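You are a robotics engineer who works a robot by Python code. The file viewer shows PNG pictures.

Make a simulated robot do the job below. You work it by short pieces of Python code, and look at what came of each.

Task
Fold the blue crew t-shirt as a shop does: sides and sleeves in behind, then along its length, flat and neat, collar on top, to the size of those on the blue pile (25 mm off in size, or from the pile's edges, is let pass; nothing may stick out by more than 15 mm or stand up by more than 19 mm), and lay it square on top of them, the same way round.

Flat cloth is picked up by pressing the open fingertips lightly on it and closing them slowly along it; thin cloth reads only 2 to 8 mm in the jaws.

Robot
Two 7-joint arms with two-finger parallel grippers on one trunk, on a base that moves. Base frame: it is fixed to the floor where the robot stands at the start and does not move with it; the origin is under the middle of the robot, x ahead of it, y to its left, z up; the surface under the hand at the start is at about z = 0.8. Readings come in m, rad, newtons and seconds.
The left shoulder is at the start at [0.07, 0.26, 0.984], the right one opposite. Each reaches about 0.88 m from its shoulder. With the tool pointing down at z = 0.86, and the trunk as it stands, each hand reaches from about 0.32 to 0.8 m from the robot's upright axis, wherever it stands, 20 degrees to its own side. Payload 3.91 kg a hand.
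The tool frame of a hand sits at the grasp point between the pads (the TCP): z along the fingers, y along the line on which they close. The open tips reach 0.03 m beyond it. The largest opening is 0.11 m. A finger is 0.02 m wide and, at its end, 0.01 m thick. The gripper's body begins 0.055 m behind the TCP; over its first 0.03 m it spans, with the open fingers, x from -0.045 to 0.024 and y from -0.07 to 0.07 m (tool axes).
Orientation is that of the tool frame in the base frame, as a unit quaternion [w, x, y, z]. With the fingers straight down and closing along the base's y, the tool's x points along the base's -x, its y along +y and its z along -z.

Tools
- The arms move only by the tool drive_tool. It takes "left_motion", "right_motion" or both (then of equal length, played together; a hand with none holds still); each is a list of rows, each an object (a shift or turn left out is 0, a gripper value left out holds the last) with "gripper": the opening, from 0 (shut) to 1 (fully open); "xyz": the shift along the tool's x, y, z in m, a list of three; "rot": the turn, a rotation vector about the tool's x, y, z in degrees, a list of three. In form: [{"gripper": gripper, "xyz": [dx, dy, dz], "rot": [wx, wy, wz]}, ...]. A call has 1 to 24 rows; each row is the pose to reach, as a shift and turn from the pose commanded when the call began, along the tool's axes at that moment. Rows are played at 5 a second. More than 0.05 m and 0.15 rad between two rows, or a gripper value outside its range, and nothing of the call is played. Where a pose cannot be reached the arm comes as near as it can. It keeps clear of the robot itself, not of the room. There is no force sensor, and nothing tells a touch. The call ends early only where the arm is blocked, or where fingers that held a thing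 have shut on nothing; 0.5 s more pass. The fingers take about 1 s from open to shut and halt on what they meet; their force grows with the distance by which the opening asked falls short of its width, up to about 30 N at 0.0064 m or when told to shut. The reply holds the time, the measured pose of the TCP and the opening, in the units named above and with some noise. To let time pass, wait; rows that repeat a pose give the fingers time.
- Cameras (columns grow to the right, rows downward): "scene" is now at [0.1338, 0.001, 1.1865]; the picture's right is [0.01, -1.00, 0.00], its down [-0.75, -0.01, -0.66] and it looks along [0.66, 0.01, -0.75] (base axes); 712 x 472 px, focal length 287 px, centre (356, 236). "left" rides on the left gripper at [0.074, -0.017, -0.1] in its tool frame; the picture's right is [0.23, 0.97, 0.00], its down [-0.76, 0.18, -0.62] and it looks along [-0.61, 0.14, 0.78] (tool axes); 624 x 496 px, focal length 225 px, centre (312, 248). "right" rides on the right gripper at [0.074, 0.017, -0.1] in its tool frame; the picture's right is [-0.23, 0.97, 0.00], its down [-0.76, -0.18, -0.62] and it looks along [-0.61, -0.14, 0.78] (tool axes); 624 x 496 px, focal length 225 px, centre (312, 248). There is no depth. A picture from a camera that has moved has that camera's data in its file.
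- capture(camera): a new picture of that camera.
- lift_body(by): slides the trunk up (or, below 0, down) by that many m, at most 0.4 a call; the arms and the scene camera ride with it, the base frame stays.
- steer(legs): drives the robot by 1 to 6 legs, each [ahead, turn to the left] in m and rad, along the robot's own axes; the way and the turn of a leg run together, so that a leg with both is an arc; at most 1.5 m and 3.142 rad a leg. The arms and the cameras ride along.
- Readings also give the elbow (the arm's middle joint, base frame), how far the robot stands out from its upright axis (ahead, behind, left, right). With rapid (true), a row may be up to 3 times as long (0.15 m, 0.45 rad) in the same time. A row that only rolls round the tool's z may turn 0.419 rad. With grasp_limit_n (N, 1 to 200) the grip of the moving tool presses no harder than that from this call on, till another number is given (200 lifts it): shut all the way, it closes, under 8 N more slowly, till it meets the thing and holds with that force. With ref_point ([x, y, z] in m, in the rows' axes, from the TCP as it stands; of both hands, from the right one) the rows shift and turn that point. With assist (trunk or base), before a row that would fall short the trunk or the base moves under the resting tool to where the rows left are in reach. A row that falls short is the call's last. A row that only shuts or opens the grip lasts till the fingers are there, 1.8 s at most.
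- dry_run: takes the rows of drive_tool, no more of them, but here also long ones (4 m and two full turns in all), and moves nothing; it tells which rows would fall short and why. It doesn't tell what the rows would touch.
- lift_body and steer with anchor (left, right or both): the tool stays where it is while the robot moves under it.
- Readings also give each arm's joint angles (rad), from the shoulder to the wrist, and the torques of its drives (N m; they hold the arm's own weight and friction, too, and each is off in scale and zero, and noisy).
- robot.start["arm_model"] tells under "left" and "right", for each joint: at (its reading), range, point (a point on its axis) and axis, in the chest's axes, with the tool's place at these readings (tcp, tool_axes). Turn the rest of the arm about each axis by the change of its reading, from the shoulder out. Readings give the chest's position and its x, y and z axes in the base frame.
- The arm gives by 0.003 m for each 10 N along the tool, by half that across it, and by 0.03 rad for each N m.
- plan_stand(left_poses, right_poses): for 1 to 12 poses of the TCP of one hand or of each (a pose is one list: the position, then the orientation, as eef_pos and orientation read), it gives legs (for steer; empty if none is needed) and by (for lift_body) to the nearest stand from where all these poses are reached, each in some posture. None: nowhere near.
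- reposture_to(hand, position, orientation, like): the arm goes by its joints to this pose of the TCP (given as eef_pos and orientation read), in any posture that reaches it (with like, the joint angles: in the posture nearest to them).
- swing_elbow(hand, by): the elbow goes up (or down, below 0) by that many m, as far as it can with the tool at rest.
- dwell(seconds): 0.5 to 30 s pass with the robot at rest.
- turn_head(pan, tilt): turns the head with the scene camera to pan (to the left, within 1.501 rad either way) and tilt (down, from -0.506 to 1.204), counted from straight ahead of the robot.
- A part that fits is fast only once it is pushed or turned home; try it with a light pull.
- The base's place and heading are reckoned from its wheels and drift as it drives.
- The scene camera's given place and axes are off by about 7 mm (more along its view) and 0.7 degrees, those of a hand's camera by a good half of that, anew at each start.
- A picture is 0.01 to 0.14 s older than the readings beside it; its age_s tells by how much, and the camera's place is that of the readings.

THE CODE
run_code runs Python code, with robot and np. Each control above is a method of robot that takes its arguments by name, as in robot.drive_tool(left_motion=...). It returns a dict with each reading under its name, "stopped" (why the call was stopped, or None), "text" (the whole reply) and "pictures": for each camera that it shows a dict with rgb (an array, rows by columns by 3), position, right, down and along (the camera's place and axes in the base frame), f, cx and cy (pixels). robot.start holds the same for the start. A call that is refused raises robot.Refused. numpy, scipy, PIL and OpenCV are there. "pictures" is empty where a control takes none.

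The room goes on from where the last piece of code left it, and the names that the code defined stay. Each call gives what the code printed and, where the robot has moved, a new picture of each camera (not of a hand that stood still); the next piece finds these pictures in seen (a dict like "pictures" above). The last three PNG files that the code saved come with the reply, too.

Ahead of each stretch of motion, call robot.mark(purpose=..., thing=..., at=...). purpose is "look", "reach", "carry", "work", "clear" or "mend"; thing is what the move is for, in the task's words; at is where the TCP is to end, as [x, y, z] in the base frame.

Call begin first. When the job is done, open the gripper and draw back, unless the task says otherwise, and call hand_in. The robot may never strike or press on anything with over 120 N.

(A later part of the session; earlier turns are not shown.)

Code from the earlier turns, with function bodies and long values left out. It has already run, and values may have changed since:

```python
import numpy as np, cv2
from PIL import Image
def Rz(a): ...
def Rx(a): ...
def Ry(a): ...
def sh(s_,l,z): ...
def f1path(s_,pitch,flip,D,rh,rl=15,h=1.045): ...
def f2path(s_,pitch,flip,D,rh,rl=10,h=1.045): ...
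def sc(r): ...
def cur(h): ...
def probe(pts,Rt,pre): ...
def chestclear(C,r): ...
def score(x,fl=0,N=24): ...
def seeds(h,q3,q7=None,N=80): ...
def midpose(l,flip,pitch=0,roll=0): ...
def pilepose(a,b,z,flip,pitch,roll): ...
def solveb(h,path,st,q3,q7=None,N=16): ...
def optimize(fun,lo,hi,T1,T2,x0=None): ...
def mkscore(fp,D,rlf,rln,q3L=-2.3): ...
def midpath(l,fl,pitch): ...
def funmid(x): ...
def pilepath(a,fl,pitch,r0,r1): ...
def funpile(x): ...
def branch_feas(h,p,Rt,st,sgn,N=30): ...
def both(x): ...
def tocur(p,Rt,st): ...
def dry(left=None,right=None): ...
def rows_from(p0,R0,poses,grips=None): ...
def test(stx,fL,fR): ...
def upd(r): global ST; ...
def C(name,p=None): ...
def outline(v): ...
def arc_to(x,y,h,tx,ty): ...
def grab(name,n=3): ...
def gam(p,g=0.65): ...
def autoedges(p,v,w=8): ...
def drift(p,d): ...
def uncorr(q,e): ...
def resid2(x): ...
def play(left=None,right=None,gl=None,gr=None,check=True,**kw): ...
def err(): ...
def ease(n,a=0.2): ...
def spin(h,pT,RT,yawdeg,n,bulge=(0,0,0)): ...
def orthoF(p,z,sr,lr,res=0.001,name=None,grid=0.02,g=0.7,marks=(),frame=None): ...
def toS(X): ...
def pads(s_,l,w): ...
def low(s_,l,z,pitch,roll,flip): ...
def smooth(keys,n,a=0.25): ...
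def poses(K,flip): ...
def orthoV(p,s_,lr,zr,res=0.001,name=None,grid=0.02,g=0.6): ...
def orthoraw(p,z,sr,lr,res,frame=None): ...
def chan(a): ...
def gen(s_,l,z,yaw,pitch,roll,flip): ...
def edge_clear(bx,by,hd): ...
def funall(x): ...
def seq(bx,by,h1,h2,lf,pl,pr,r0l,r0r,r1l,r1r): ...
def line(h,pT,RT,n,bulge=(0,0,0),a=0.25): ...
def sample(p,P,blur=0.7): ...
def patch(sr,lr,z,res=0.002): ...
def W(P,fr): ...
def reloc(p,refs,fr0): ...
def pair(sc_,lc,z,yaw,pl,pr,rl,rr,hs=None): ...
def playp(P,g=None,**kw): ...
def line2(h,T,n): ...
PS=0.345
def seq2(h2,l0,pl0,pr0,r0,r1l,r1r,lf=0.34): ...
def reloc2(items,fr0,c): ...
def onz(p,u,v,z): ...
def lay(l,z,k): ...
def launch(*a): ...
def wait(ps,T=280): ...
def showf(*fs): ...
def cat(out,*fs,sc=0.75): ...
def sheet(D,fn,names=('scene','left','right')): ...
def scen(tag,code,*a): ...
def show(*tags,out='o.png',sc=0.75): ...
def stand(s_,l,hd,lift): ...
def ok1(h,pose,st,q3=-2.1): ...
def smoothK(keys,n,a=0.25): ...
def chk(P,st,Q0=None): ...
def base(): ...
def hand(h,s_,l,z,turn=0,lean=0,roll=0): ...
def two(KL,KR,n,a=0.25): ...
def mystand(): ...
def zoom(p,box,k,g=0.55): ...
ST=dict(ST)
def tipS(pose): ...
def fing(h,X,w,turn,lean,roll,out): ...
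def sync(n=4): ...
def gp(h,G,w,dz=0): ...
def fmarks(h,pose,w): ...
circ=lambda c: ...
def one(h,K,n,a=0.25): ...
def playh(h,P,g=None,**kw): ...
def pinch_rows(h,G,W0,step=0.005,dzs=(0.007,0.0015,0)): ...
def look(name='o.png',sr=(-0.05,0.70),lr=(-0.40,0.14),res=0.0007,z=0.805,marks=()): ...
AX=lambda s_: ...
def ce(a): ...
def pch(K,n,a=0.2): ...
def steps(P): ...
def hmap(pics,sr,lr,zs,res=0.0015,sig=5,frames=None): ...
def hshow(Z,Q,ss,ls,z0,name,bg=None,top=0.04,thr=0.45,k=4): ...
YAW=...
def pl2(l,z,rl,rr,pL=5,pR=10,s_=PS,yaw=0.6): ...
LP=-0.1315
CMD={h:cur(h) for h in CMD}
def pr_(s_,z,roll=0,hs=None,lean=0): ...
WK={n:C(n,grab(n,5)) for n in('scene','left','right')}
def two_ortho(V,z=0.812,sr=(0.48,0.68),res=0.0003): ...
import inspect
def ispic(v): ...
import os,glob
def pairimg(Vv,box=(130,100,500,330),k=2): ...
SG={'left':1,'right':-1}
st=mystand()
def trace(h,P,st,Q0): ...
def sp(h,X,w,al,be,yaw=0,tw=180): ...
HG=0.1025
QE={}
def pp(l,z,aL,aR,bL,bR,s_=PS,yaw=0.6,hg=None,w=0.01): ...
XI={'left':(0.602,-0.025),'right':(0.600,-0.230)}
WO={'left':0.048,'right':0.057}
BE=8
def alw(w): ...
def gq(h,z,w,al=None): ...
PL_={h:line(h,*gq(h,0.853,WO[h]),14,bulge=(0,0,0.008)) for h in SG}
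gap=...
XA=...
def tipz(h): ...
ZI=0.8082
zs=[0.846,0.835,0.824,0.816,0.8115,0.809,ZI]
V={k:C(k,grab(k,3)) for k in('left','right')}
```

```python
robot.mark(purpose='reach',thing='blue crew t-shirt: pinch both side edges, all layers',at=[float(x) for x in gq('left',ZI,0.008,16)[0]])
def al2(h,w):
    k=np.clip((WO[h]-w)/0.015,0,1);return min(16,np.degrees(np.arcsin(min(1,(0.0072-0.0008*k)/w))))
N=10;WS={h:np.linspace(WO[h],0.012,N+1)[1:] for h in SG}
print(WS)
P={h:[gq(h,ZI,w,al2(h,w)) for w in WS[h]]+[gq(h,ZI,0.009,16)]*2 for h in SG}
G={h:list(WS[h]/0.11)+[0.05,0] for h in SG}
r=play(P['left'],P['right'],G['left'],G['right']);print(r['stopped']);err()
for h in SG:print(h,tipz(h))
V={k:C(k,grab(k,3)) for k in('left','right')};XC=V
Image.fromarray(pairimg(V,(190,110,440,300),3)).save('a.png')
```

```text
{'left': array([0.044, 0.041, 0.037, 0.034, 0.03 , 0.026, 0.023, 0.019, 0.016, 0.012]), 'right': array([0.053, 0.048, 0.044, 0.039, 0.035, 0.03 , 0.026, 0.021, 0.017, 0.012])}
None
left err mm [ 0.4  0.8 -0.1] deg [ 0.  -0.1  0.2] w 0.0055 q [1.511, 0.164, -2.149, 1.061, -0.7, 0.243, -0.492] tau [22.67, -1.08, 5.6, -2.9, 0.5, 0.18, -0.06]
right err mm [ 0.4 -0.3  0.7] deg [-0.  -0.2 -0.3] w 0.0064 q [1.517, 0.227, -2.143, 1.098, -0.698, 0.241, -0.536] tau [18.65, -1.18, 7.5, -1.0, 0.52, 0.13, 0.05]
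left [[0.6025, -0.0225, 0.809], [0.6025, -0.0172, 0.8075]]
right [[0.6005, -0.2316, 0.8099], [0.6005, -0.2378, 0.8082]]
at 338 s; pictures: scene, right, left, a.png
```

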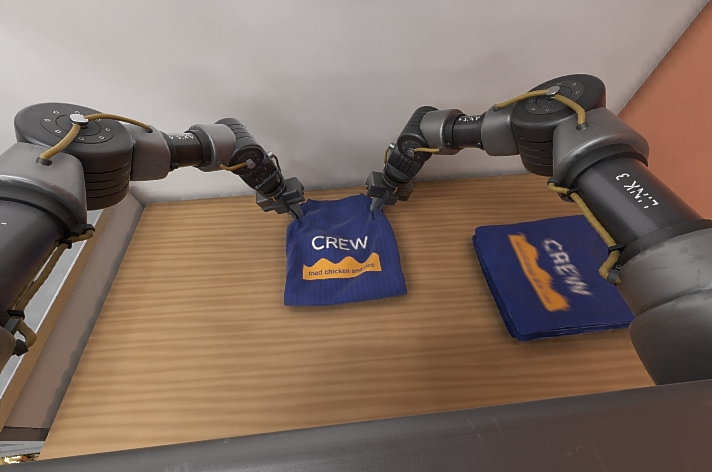

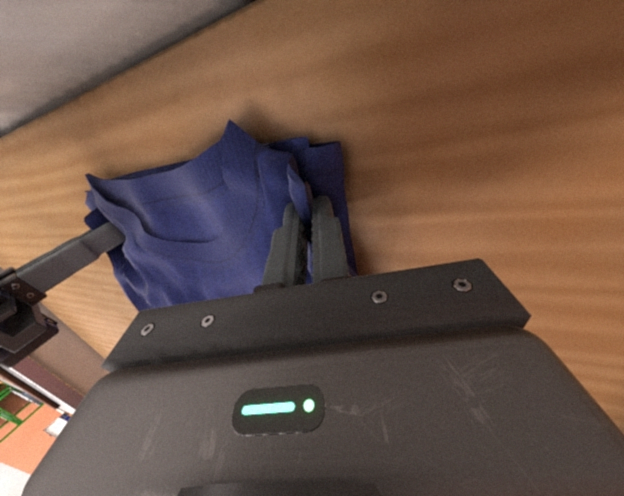

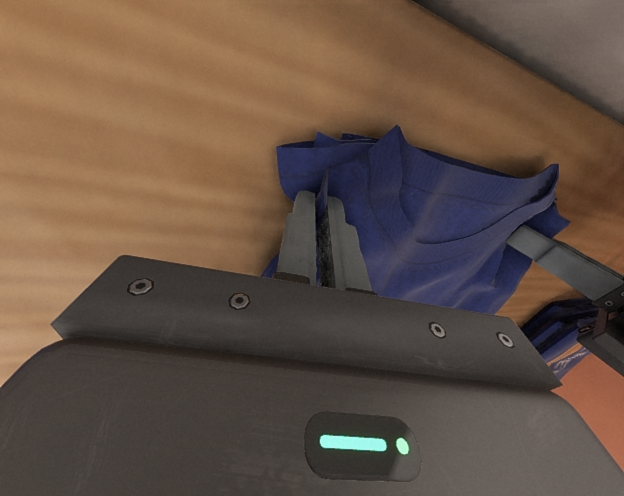

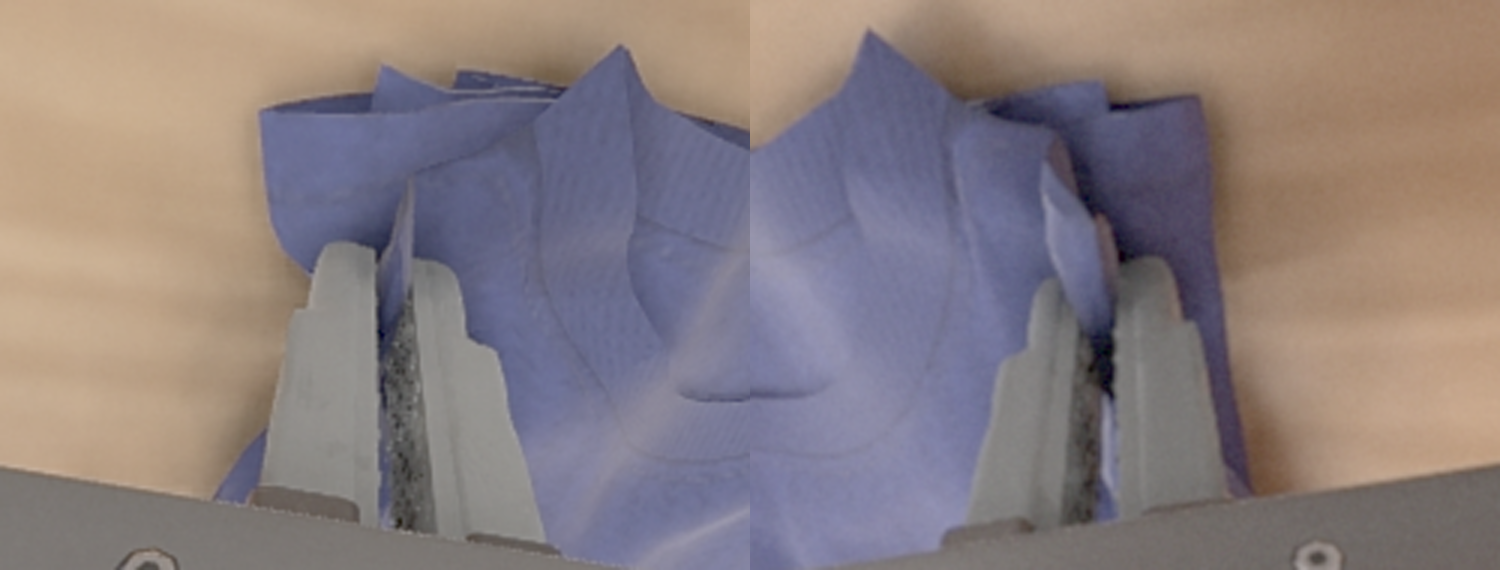

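```python
print(sorted(glob.glob('sim/*'))[:80])
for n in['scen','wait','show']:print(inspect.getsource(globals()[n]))
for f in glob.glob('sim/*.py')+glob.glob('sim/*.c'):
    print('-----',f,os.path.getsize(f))
import shutil;print(shutil.which('gcc'),shutil.which('cc'),os.cpu_count())
```

```text
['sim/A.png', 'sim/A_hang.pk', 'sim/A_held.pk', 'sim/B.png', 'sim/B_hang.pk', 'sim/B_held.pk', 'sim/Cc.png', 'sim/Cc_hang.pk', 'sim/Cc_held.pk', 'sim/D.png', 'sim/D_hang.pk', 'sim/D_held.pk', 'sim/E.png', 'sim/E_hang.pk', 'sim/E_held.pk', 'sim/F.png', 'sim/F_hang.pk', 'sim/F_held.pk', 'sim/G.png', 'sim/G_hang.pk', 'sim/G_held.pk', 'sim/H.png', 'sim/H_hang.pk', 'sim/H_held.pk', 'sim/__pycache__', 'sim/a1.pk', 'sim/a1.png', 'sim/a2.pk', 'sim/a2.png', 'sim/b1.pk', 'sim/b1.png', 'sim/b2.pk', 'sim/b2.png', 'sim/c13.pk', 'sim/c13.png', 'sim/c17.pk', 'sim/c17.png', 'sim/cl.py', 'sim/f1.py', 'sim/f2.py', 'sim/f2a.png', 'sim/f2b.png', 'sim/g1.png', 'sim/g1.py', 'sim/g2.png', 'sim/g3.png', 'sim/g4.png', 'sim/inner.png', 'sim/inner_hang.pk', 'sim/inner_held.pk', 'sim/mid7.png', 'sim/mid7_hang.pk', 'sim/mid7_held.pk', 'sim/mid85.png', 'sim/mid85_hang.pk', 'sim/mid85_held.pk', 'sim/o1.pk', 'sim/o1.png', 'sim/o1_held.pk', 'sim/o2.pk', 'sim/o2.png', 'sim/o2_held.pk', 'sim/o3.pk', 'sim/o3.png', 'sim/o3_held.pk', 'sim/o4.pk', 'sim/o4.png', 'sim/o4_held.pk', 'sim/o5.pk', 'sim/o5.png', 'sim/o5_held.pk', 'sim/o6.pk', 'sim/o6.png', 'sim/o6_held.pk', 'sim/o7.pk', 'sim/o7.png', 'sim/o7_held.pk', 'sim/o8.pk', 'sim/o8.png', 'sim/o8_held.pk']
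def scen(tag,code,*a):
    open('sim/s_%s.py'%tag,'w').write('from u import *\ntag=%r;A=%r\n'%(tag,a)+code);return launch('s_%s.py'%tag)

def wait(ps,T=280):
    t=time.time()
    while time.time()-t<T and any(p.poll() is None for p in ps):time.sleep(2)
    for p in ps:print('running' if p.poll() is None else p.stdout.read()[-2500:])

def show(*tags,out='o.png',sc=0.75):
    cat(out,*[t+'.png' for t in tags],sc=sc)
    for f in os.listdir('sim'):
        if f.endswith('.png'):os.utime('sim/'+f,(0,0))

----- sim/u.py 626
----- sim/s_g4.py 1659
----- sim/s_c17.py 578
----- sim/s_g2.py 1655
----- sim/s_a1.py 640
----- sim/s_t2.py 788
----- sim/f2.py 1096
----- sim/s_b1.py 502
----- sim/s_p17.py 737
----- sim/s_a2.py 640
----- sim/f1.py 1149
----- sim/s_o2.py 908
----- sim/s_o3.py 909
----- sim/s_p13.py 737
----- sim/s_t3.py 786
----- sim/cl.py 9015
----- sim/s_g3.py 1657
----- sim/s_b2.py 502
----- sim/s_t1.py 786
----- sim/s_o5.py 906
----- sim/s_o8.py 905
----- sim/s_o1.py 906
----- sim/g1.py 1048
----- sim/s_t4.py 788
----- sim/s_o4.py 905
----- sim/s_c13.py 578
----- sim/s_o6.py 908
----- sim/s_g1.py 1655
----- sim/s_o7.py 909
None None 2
at 338 s; pictures: none, as the robot has not moved
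```

```python
ims=[orthoF(XA[h],0.80,(0.62,0.76),lr,0.0004,None,grid=0.01,g=0.45) for h,lr in(('left',(-0.12,0.10)),('right',(-0.36,-0.14)))]
Image.fromarray(np.hstack(ims)).save('a.png')
Image.fromarray(zoom(WK['scene'],(220,120,450,230),6,0.6)).save('b.png')
Image.fromarray(pairimg(XC,(230,110,400,260),4)).save('c.png')
```

```text
at 338 s; pictures: a.png, b.png, c.png
```

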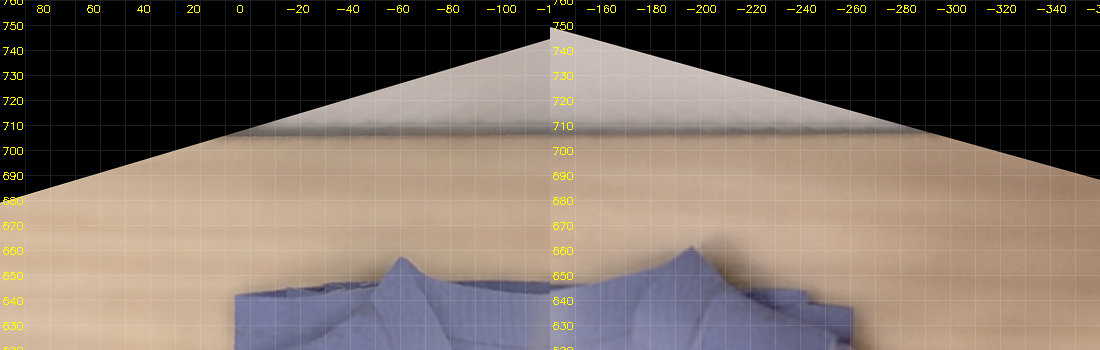

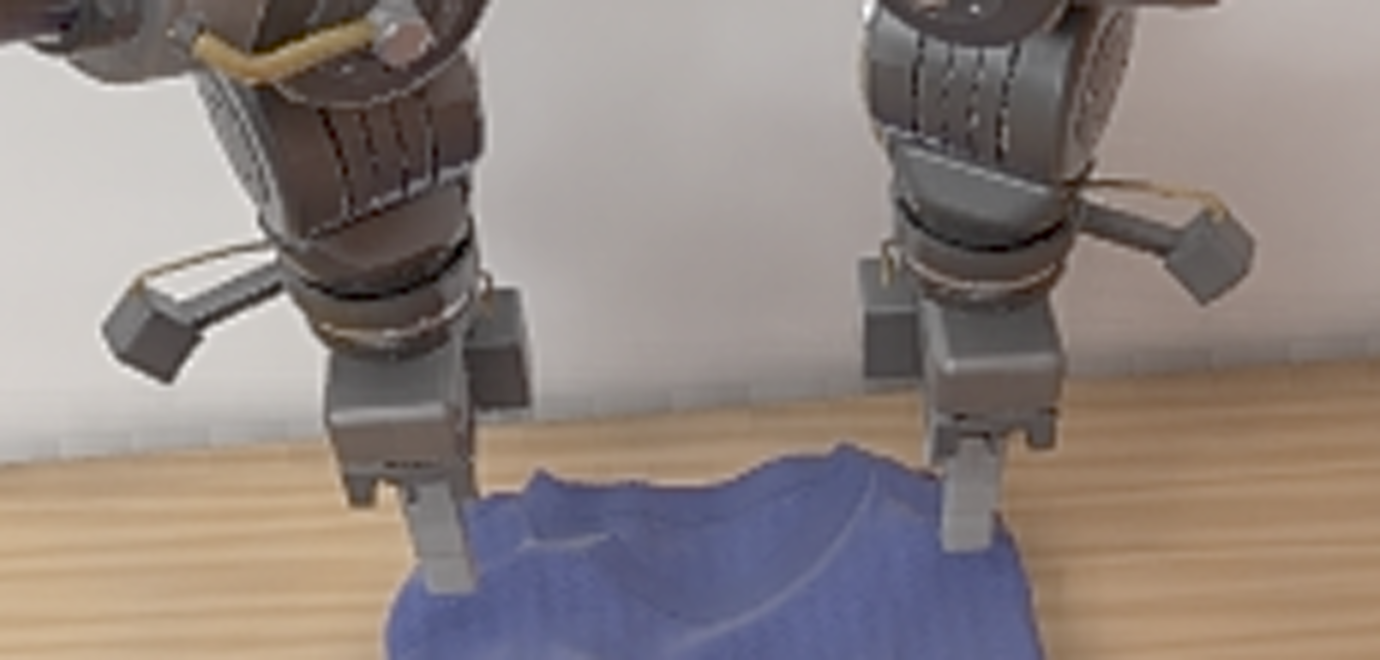

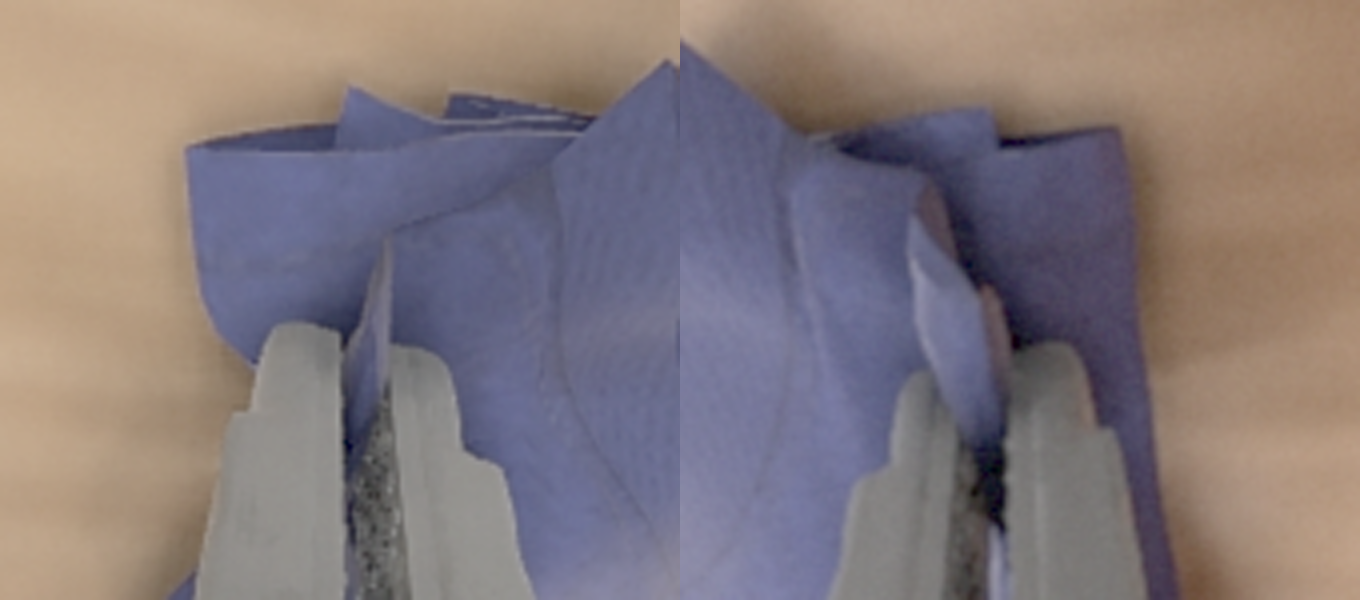

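```python
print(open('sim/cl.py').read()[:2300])
code='''
src,Lg,lean,hrel,mode=A
S=load(src);ims=[];S.cl={}
x=S.x;xf=x[:,0].min();xe=np.percentile(x[S.U[:,0]<0.01,0],50);sgn=1
if abs(xe-xf)<0.1:
    S.x[:,0]*=-1;S.x[:,1]*=-1;S.v[:]=0;S.keys=S.keys[:0];S.sg=S.sg[:0];S.ft=S.ft[:0];S.fg[:]=0;x=S.x;xf=x[:,0].min();xe=np.percentile(x[S.U[:,0]<0.01,0],50)
print('start',metrics(S,0),xe-xf);ims+=[draw(S)]
xg=min(xe,x[S.U[:,0]>0.55,0].max())-0.04;items=[]
for n,sg in(('L',1),('R',-1)):
    w=np.abs(x[:,0]-xg)<0.012;ym=(sg*x[w,1]).max();items.append((n,(xg,sg*(ym-Lg/2)),90))
S.pinch(items,w=Lg);hw=np.mean([abs(i[1][1]) for i in items])-Lg/2+0.006
mv(S,[(xg,hw,0.004,0,lean)],0.4);ims+=[draw(S)];Ln=xg-xf
mv(S,[(xg-0.005,hw,0.07,6,lean),(xg-0.03,hw,0.15,14,lean),(xg-0.08,hw,0.24,22,lean),(xg-0.14,hw,Ln+0.04,27,lean)],2.2);S.run(0.5);ims+=[draw(S,'front'),draw(S,'side')]
x0=xg-0.14
mv(S,[(x0+0.01,hw,Ln-0.005,27,lean),(x0+0.08,hw,Ln-0.035,27,lean),(x0+0.17,hw,Ln-0.09,27,lean),(x0+0.25,hw,0.10,27,lean),(x0+0.29,hw,hrel,27,lean)],2.6);ims+=[draw(S),draw(S,'side')]
dump(S,tag+'_held');S.cl={};S.run(0.8);print(tag,A,metrics(S,0));ims+=[draw(S),draw(S,'side')];save(tag+'.png',ims);dump(S,tag)
'''
ps=[scen('q1',code,'o8',0.056,-15,0.015,0),scen('q2',code,'o3',0.056,-15,0.03,0)]
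wait(ps)
```

```text
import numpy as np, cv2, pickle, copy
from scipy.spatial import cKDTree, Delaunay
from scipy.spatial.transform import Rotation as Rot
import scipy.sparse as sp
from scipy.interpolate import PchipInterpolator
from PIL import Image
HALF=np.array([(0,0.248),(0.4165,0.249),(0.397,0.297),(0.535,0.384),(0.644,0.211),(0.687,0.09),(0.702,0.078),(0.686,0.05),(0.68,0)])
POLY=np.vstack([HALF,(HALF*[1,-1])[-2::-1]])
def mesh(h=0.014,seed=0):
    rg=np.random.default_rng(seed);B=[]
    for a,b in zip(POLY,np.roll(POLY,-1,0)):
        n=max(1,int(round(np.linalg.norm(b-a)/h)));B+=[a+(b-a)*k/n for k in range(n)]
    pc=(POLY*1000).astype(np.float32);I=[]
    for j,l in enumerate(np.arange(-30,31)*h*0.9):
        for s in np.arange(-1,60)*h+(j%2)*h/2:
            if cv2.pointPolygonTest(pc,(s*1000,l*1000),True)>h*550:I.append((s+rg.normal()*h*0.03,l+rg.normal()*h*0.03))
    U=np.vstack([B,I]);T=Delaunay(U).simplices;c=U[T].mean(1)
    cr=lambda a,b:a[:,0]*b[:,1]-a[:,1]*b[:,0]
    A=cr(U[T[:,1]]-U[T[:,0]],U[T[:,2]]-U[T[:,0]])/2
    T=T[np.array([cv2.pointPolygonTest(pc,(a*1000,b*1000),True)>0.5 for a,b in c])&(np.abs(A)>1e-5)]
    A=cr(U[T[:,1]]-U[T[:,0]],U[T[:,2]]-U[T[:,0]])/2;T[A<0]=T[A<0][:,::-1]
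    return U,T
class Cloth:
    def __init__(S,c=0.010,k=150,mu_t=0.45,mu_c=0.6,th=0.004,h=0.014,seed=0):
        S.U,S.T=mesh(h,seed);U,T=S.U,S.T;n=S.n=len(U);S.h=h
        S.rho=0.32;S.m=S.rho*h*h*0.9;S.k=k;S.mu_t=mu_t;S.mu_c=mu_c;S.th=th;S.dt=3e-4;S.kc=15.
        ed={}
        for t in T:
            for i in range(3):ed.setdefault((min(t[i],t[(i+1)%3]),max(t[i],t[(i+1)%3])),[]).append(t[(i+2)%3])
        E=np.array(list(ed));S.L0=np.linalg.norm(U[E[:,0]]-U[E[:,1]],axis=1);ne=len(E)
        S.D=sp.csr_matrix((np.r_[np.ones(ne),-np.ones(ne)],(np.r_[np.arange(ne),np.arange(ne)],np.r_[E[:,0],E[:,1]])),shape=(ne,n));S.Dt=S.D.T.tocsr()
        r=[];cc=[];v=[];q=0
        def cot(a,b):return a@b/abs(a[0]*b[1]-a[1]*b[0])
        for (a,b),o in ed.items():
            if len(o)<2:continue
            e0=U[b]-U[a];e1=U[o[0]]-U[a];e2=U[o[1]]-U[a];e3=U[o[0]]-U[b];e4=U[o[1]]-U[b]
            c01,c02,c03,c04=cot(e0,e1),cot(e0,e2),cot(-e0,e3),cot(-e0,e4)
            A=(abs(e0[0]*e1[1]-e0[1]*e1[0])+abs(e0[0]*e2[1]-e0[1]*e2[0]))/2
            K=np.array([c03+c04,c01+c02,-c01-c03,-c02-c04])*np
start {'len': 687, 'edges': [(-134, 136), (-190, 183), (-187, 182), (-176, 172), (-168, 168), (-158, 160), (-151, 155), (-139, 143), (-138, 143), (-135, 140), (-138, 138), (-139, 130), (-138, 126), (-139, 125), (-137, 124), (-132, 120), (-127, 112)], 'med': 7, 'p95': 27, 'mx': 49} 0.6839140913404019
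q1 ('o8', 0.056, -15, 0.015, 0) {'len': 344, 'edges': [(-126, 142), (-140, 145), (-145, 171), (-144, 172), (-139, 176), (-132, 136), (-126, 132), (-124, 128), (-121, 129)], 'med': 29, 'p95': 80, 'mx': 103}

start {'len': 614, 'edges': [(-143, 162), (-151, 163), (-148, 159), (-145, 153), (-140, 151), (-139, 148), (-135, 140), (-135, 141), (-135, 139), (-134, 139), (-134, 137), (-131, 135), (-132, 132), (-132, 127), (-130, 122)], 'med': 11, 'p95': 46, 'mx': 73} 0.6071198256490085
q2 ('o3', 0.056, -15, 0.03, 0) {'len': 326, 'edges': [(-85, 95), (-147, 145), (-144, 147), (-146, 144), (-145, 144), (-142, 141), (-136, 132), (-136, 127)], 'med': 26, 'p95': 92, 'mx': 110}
at 338 s; pictures: q1.png, q2.png
```

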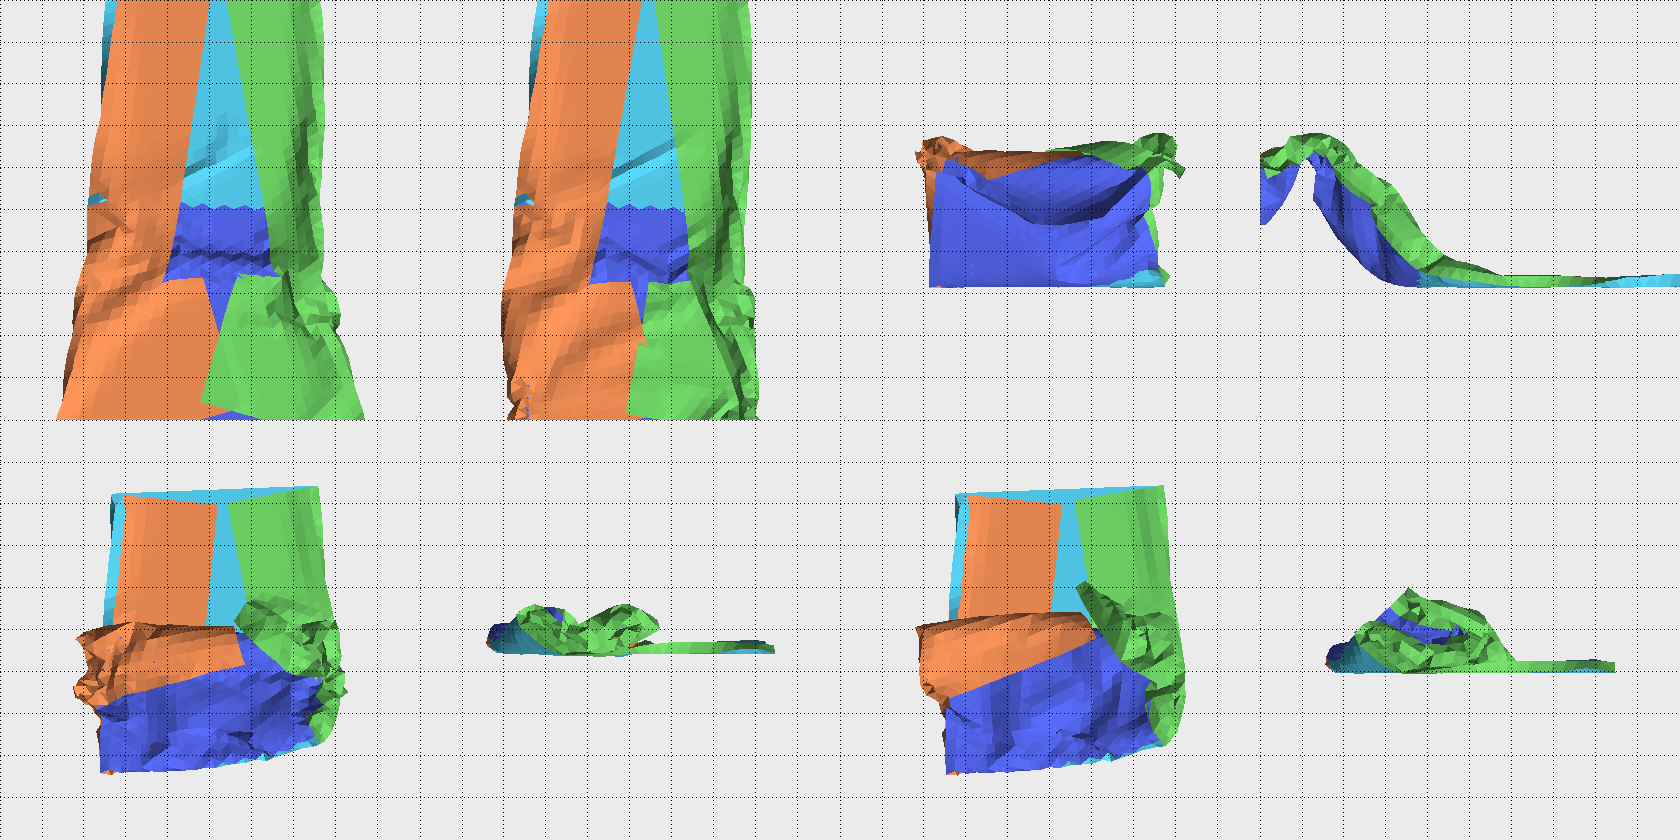

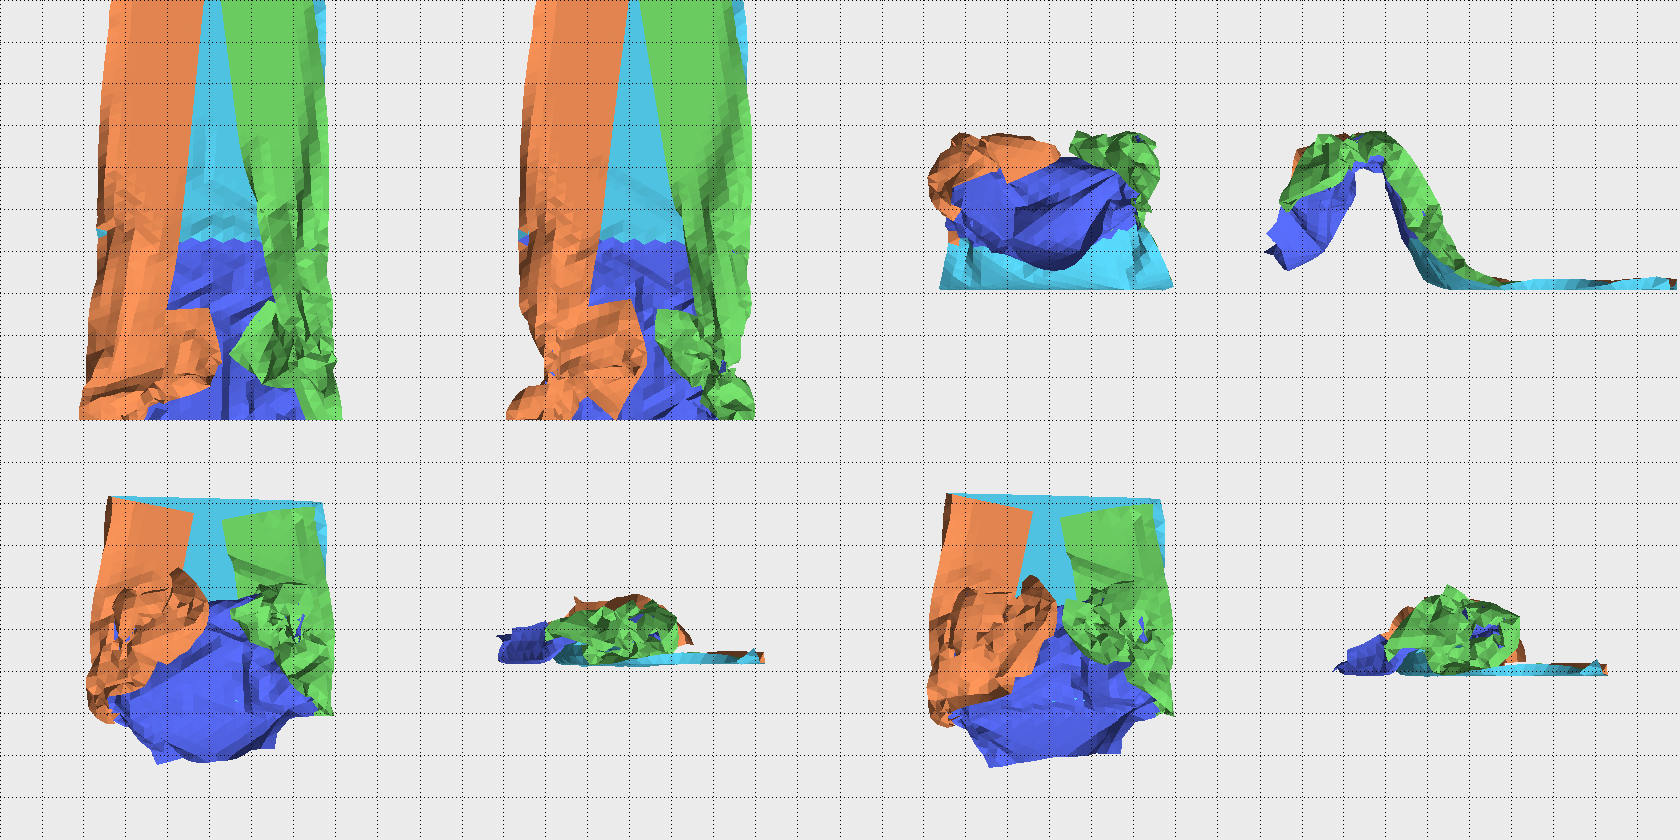

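```python
ps=[scen('q1',code,'c17',0.056,-15,0.015,0),scen('q2',code,'c13',0.056,-15,0.03,0)]
wait(ps)
```

```text
start {'len': 373, 'edges': [(-139, 139), (-138, 139), (-138, 139), (-139, 139), (-139, 139), (-139, 139), (-139, 138), (-139, 137), (-138, 128)], 'med': 18, 'p95': 34, 'mx': 46} 0.31282680379287897
q1 ('c17', 0.056, -15, 0.015, 0) {'len': 361, 'edges': [(-140, 137), (-140, 138), (-140, 140), (-141, 141), (-141, 141), (-141, 142), (-141, 140), (-141, 134), (-133, 128)], 'med': 22, 'p95': 33, 'mx': 37}

start {'len': 367, 'edges': [(-137, 137), (-138, 137), (-138, 137), (-138, 138), (-138, 138), (-138, 138), (-138, 138), (-137, 138), (-126, 129)], 'med': 21, 'p95': 32, 'mx': 37} 0.3149649582235836
q2 ('c13', 0.056, -15, 0.03, 0) {'len': 352, 'edges': [(-136, 140), (-137, 140), (-138, 141), (-138, 139), (-137, 139), (-134, 139), (-131, 139), (-128, 137), (-117, 134)], 'med': 26, 'p95': 37, 'mx': 44}
at 338 s; pictures: q2.png, q1.png
```

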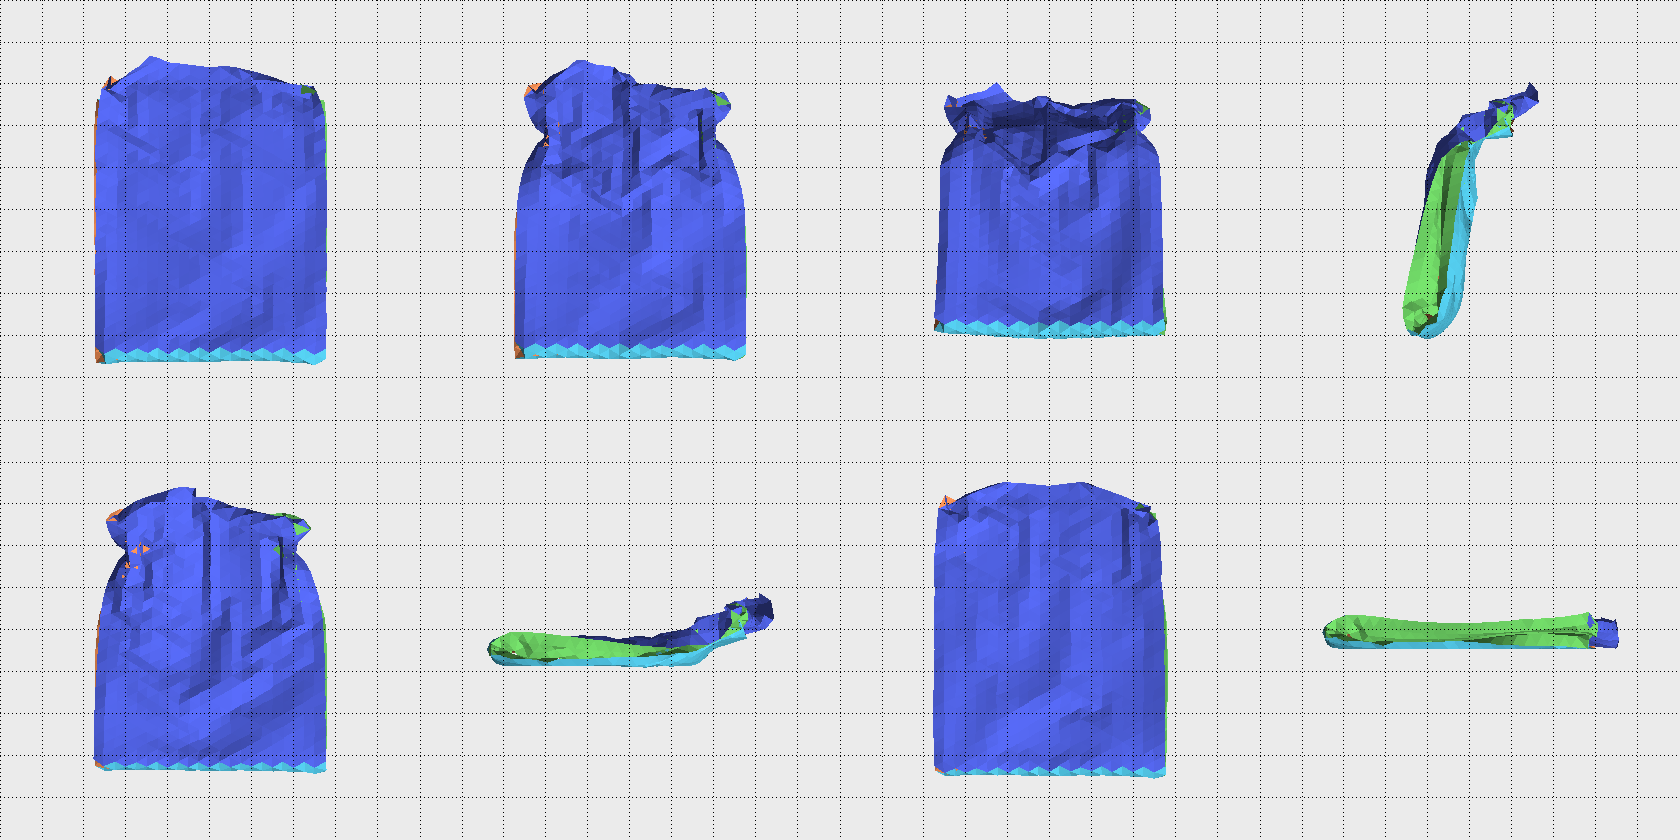

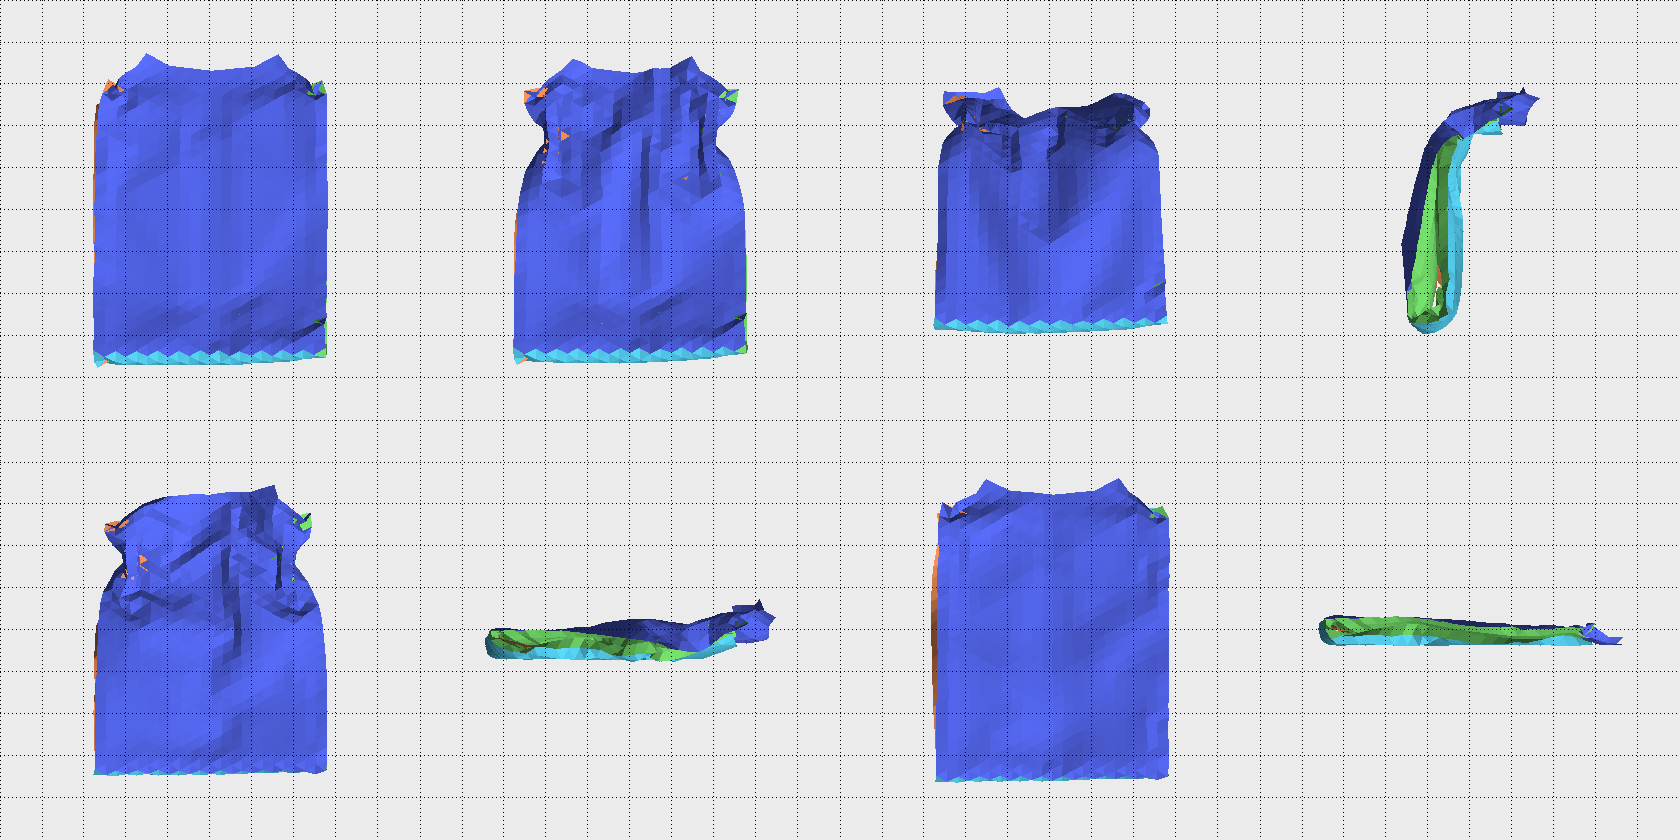

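```python
XO={h:XI[h] for h in SG}
XI={'left':(0.599,-0.049),'right':(0.598,-0.205)};WO={'left':0.072,'right':0.082};BE=4;DZ=0.0077
def al3(w):return min(25,np.degrees(np.arcsin(DZ/(w+0.007))))
P={};G={}
for h in SG:
    K=pch([(0,0.8082,0.009,16,8),(0.0,0.815,0.026,13.5,7.3),(0.25,0.825,0.048,10,6),(0.75,0.832,WO[h]-0.008,7.5,4.7),(1,0.833,WO[h],al3(WO[h]),BE)],9,0.25)
    P[h]=[sp(h,(*(np.array(XO[h])*(1-k)+np.array(XI[h])*k),z),w,al,be) for k,z,w,al,be in K];G[h]=list(K[:,2]/0.11)
    print(steps([CMD[h]]+P[h]));print('cam box',max(toS(p+Rt@np.array([0.104,-0.02*SG[h],-0.113]))[0] for p,Rt in P[h]))
gap=min(np.linalg.norm((a[0]+a[1]@np.array([x,y,z]))-(b[0]+b[1]@np.array([x2,y2,z]))) for a,b in zip(P['left'],P['right']) for z in(-0.055,-0.085) for x in(-0.045,0.024) for y in(-0.07,0,0.07) for x2 in(-0.045,0.024) for y2 in(-0.07,0,0.07));print('gap',gap)
robot.mark(purpose='mend',thing='blue crew t-shirt: regrip deeper, the hem half was not in the jaws',at=[float(x) for x in gq('left',0.8077,WO['left'],al3(WO['left']))[0]])
r=play(P['left'],P['right'],G['left'],G['right']);err()
V={k:C(k,grab(k,3)) for k in('left','right')};XD=V
ims=[orthoF(V[h],0.808,(0.52,0.68),lr,0.00025,None,grid=0.01,g=0.45,marks=fmarks(h,gq(h,0.8077,WO[h],al3(WO[h])),WO[h])) for h,lr in(('left',(-0.09,0.05)),('right',(-0.31,-0.17)))]
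Image.fromarray(np.hstack(ims)).save('a.png')
Image.fromarray(pairimg(V,(170,100,460,300),2.6)).save('b.png')
```

```text
[(np.float64(0.001), 0.008), (np.float64(0.004), 0.02), (np.float64(0.005), 0.029), (np.float64(0.006), 0.037), (np.float64(0.005), 0.032), (np.float64(0.005), 0.027), (np.float64(0.003), 0.022), (np.float64(0.001), 0.015), (np.float64(0.0), 0.006)]
cam box 0.6927714854816118
[(np.float64(0.001), 0.008), (np.float64(0.004), 0.02), (np.float64(0.005), 0.029), (np.float64(0.005), 0.037), (np.float64(0.005), 0.031), (np.float64(0.004), 0.026), (np.float64(0.002), 0.025), (np.float64(0.002), 0.02), (np.float64(0.001), 0.009)]
cam box 0.6917714854816118
gap 0.10830076167397985
left err mm [ 1.1  0.4 -1.2] deg [-0.1  0.2  0.1] w 0.0708 q [1.573, 0.023, -2.232, 0.932, -0.887, 0.368, -0.496] tau [26.24, -0.21, 5.08, -3.91, 0.12, -0.05, -0.19]
right err mm [ 0.1 -0.1 -0.7] deg [ 0.1 -0.2 -0.1] w 0.0821 q [1.585, 0.096, -2.225, 0.998, -0.887, 0.332, -0.531] tau [20.81, -0.41, 7.19, -2.89, 0.06, 0.07, 0.07]
at 340 s; pictures: scene, right, left, a.png, b.png
```

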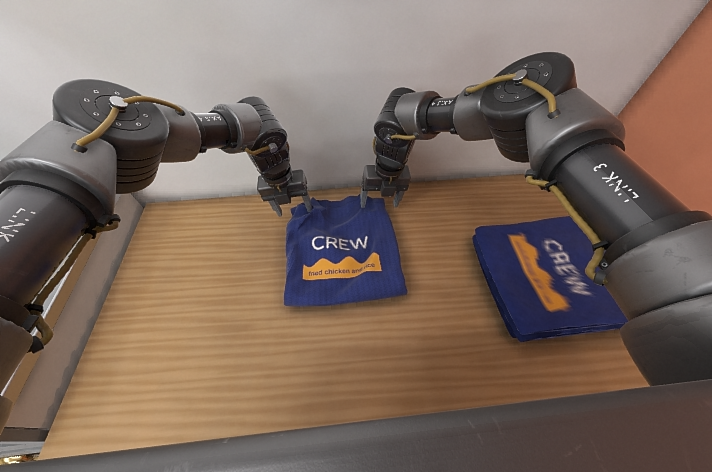

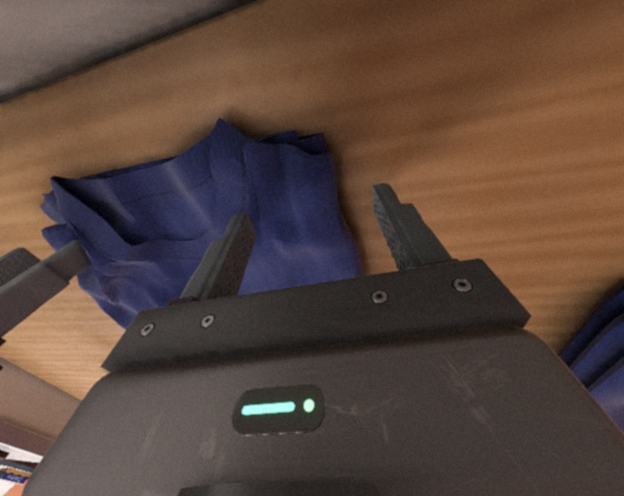

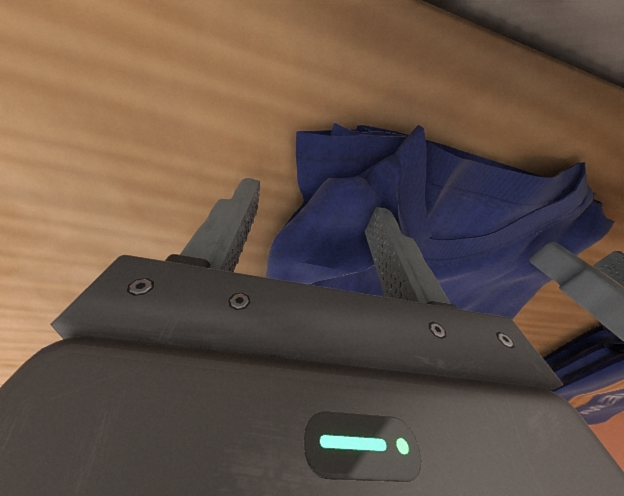

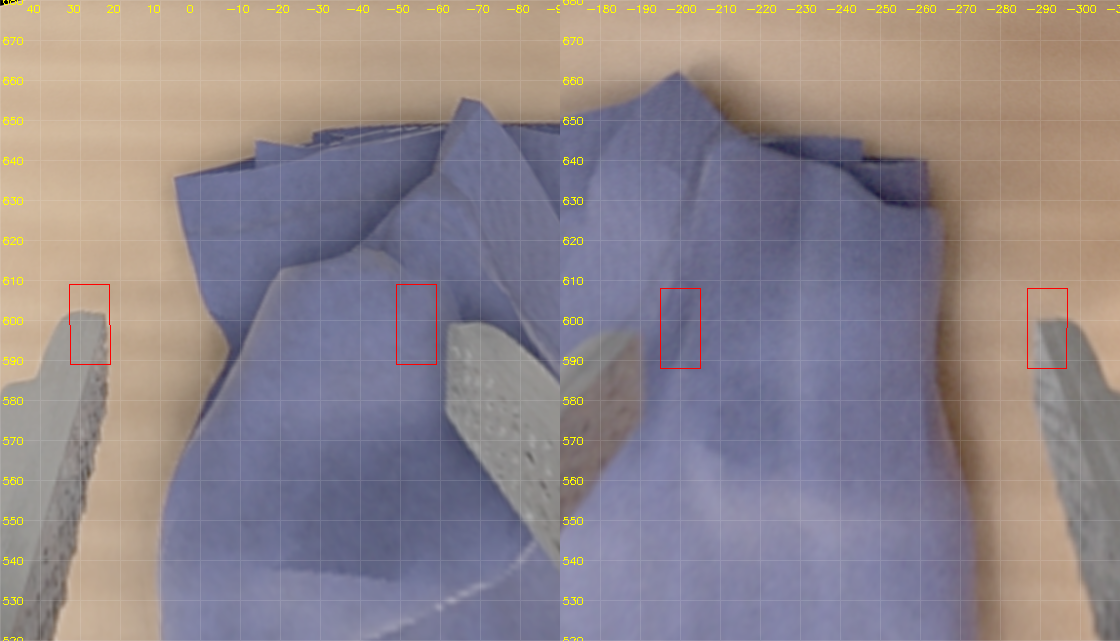

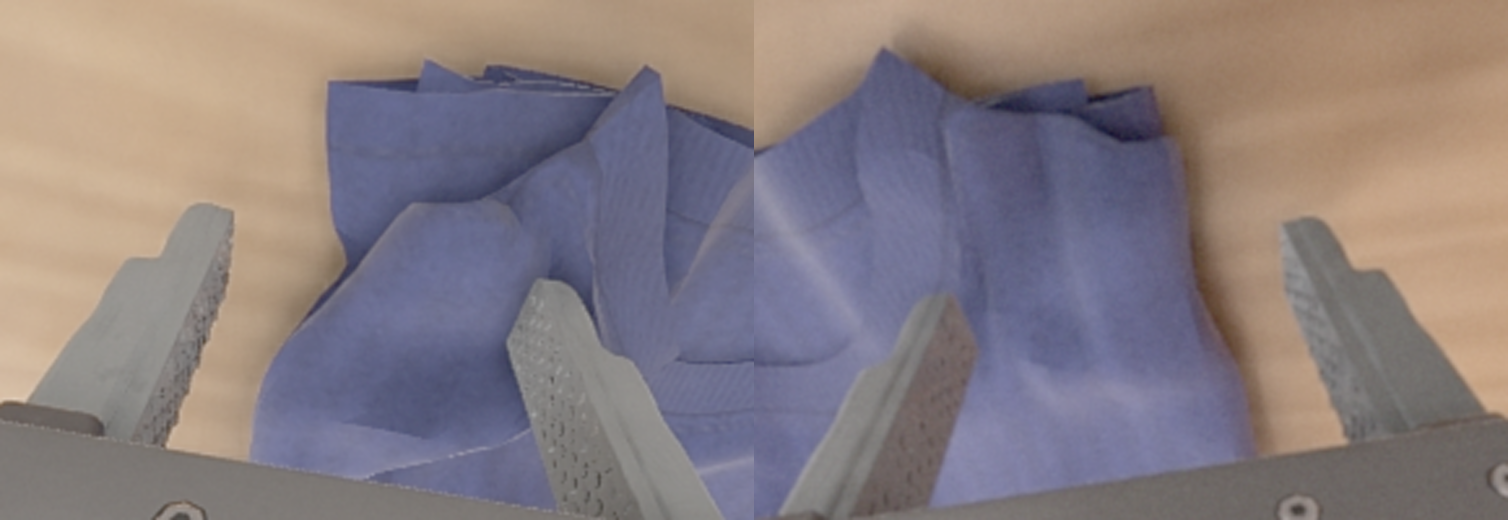

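```python
ZI=0.8077
robot.mark(purpose='reach',thing='blue crew t-shirt: pinch both side edges, all layers',at=[float(x) for x in gq('left',ZI,0.014,25)[0]])
zs=[0.827,0.819,0.813,0.8095,ZI]
r=play(*[[gq(h,z,WO[h],al3(WO[h])) for z in zs] for h in SG]);err()
for h in SG:print(h,tipz(h),'(low corner 0.7 mm lower)')
V={k:C(k,grab(k,3)) for k in('left','right')};XE=V
Image.fromarray(pairimg(V,(170,100,460,300),2.6)).save('b.png')
```

```text
left err mm [0.9 1.1 0.3] deg [0.  0.1 0.1] w 0.0708 q [1.522, 0.003, -2.251, 0.871, -0.86, 0.368, -0.515] tau [22.8, -1.97, 3.33, -3.6, 0.23, 0.05, -0.14]
right err mm [ 0.1 -0.   0.7] deg [ 0.2 -0.3 -0.1] w 0.0821 q [1.534, 0.077, -2.239, 0.939, -0.859, 0.33, -0.55] tau [18.26, -1.27, 5.41, -2.32, 0.06, 0.1, -0.02]
left [[0.6001, -0.0473, 0.8086], [0.5999, 0.0232, 0.8018]] (low corner 0.7 mm lower)
right [[0.5983, -0.2049, 0.8093], [0.5983, -0.2867, 0.8019]] (low corner 0.7 mm lower)
at 341 s; pictures: scene, right, left, b.png
```

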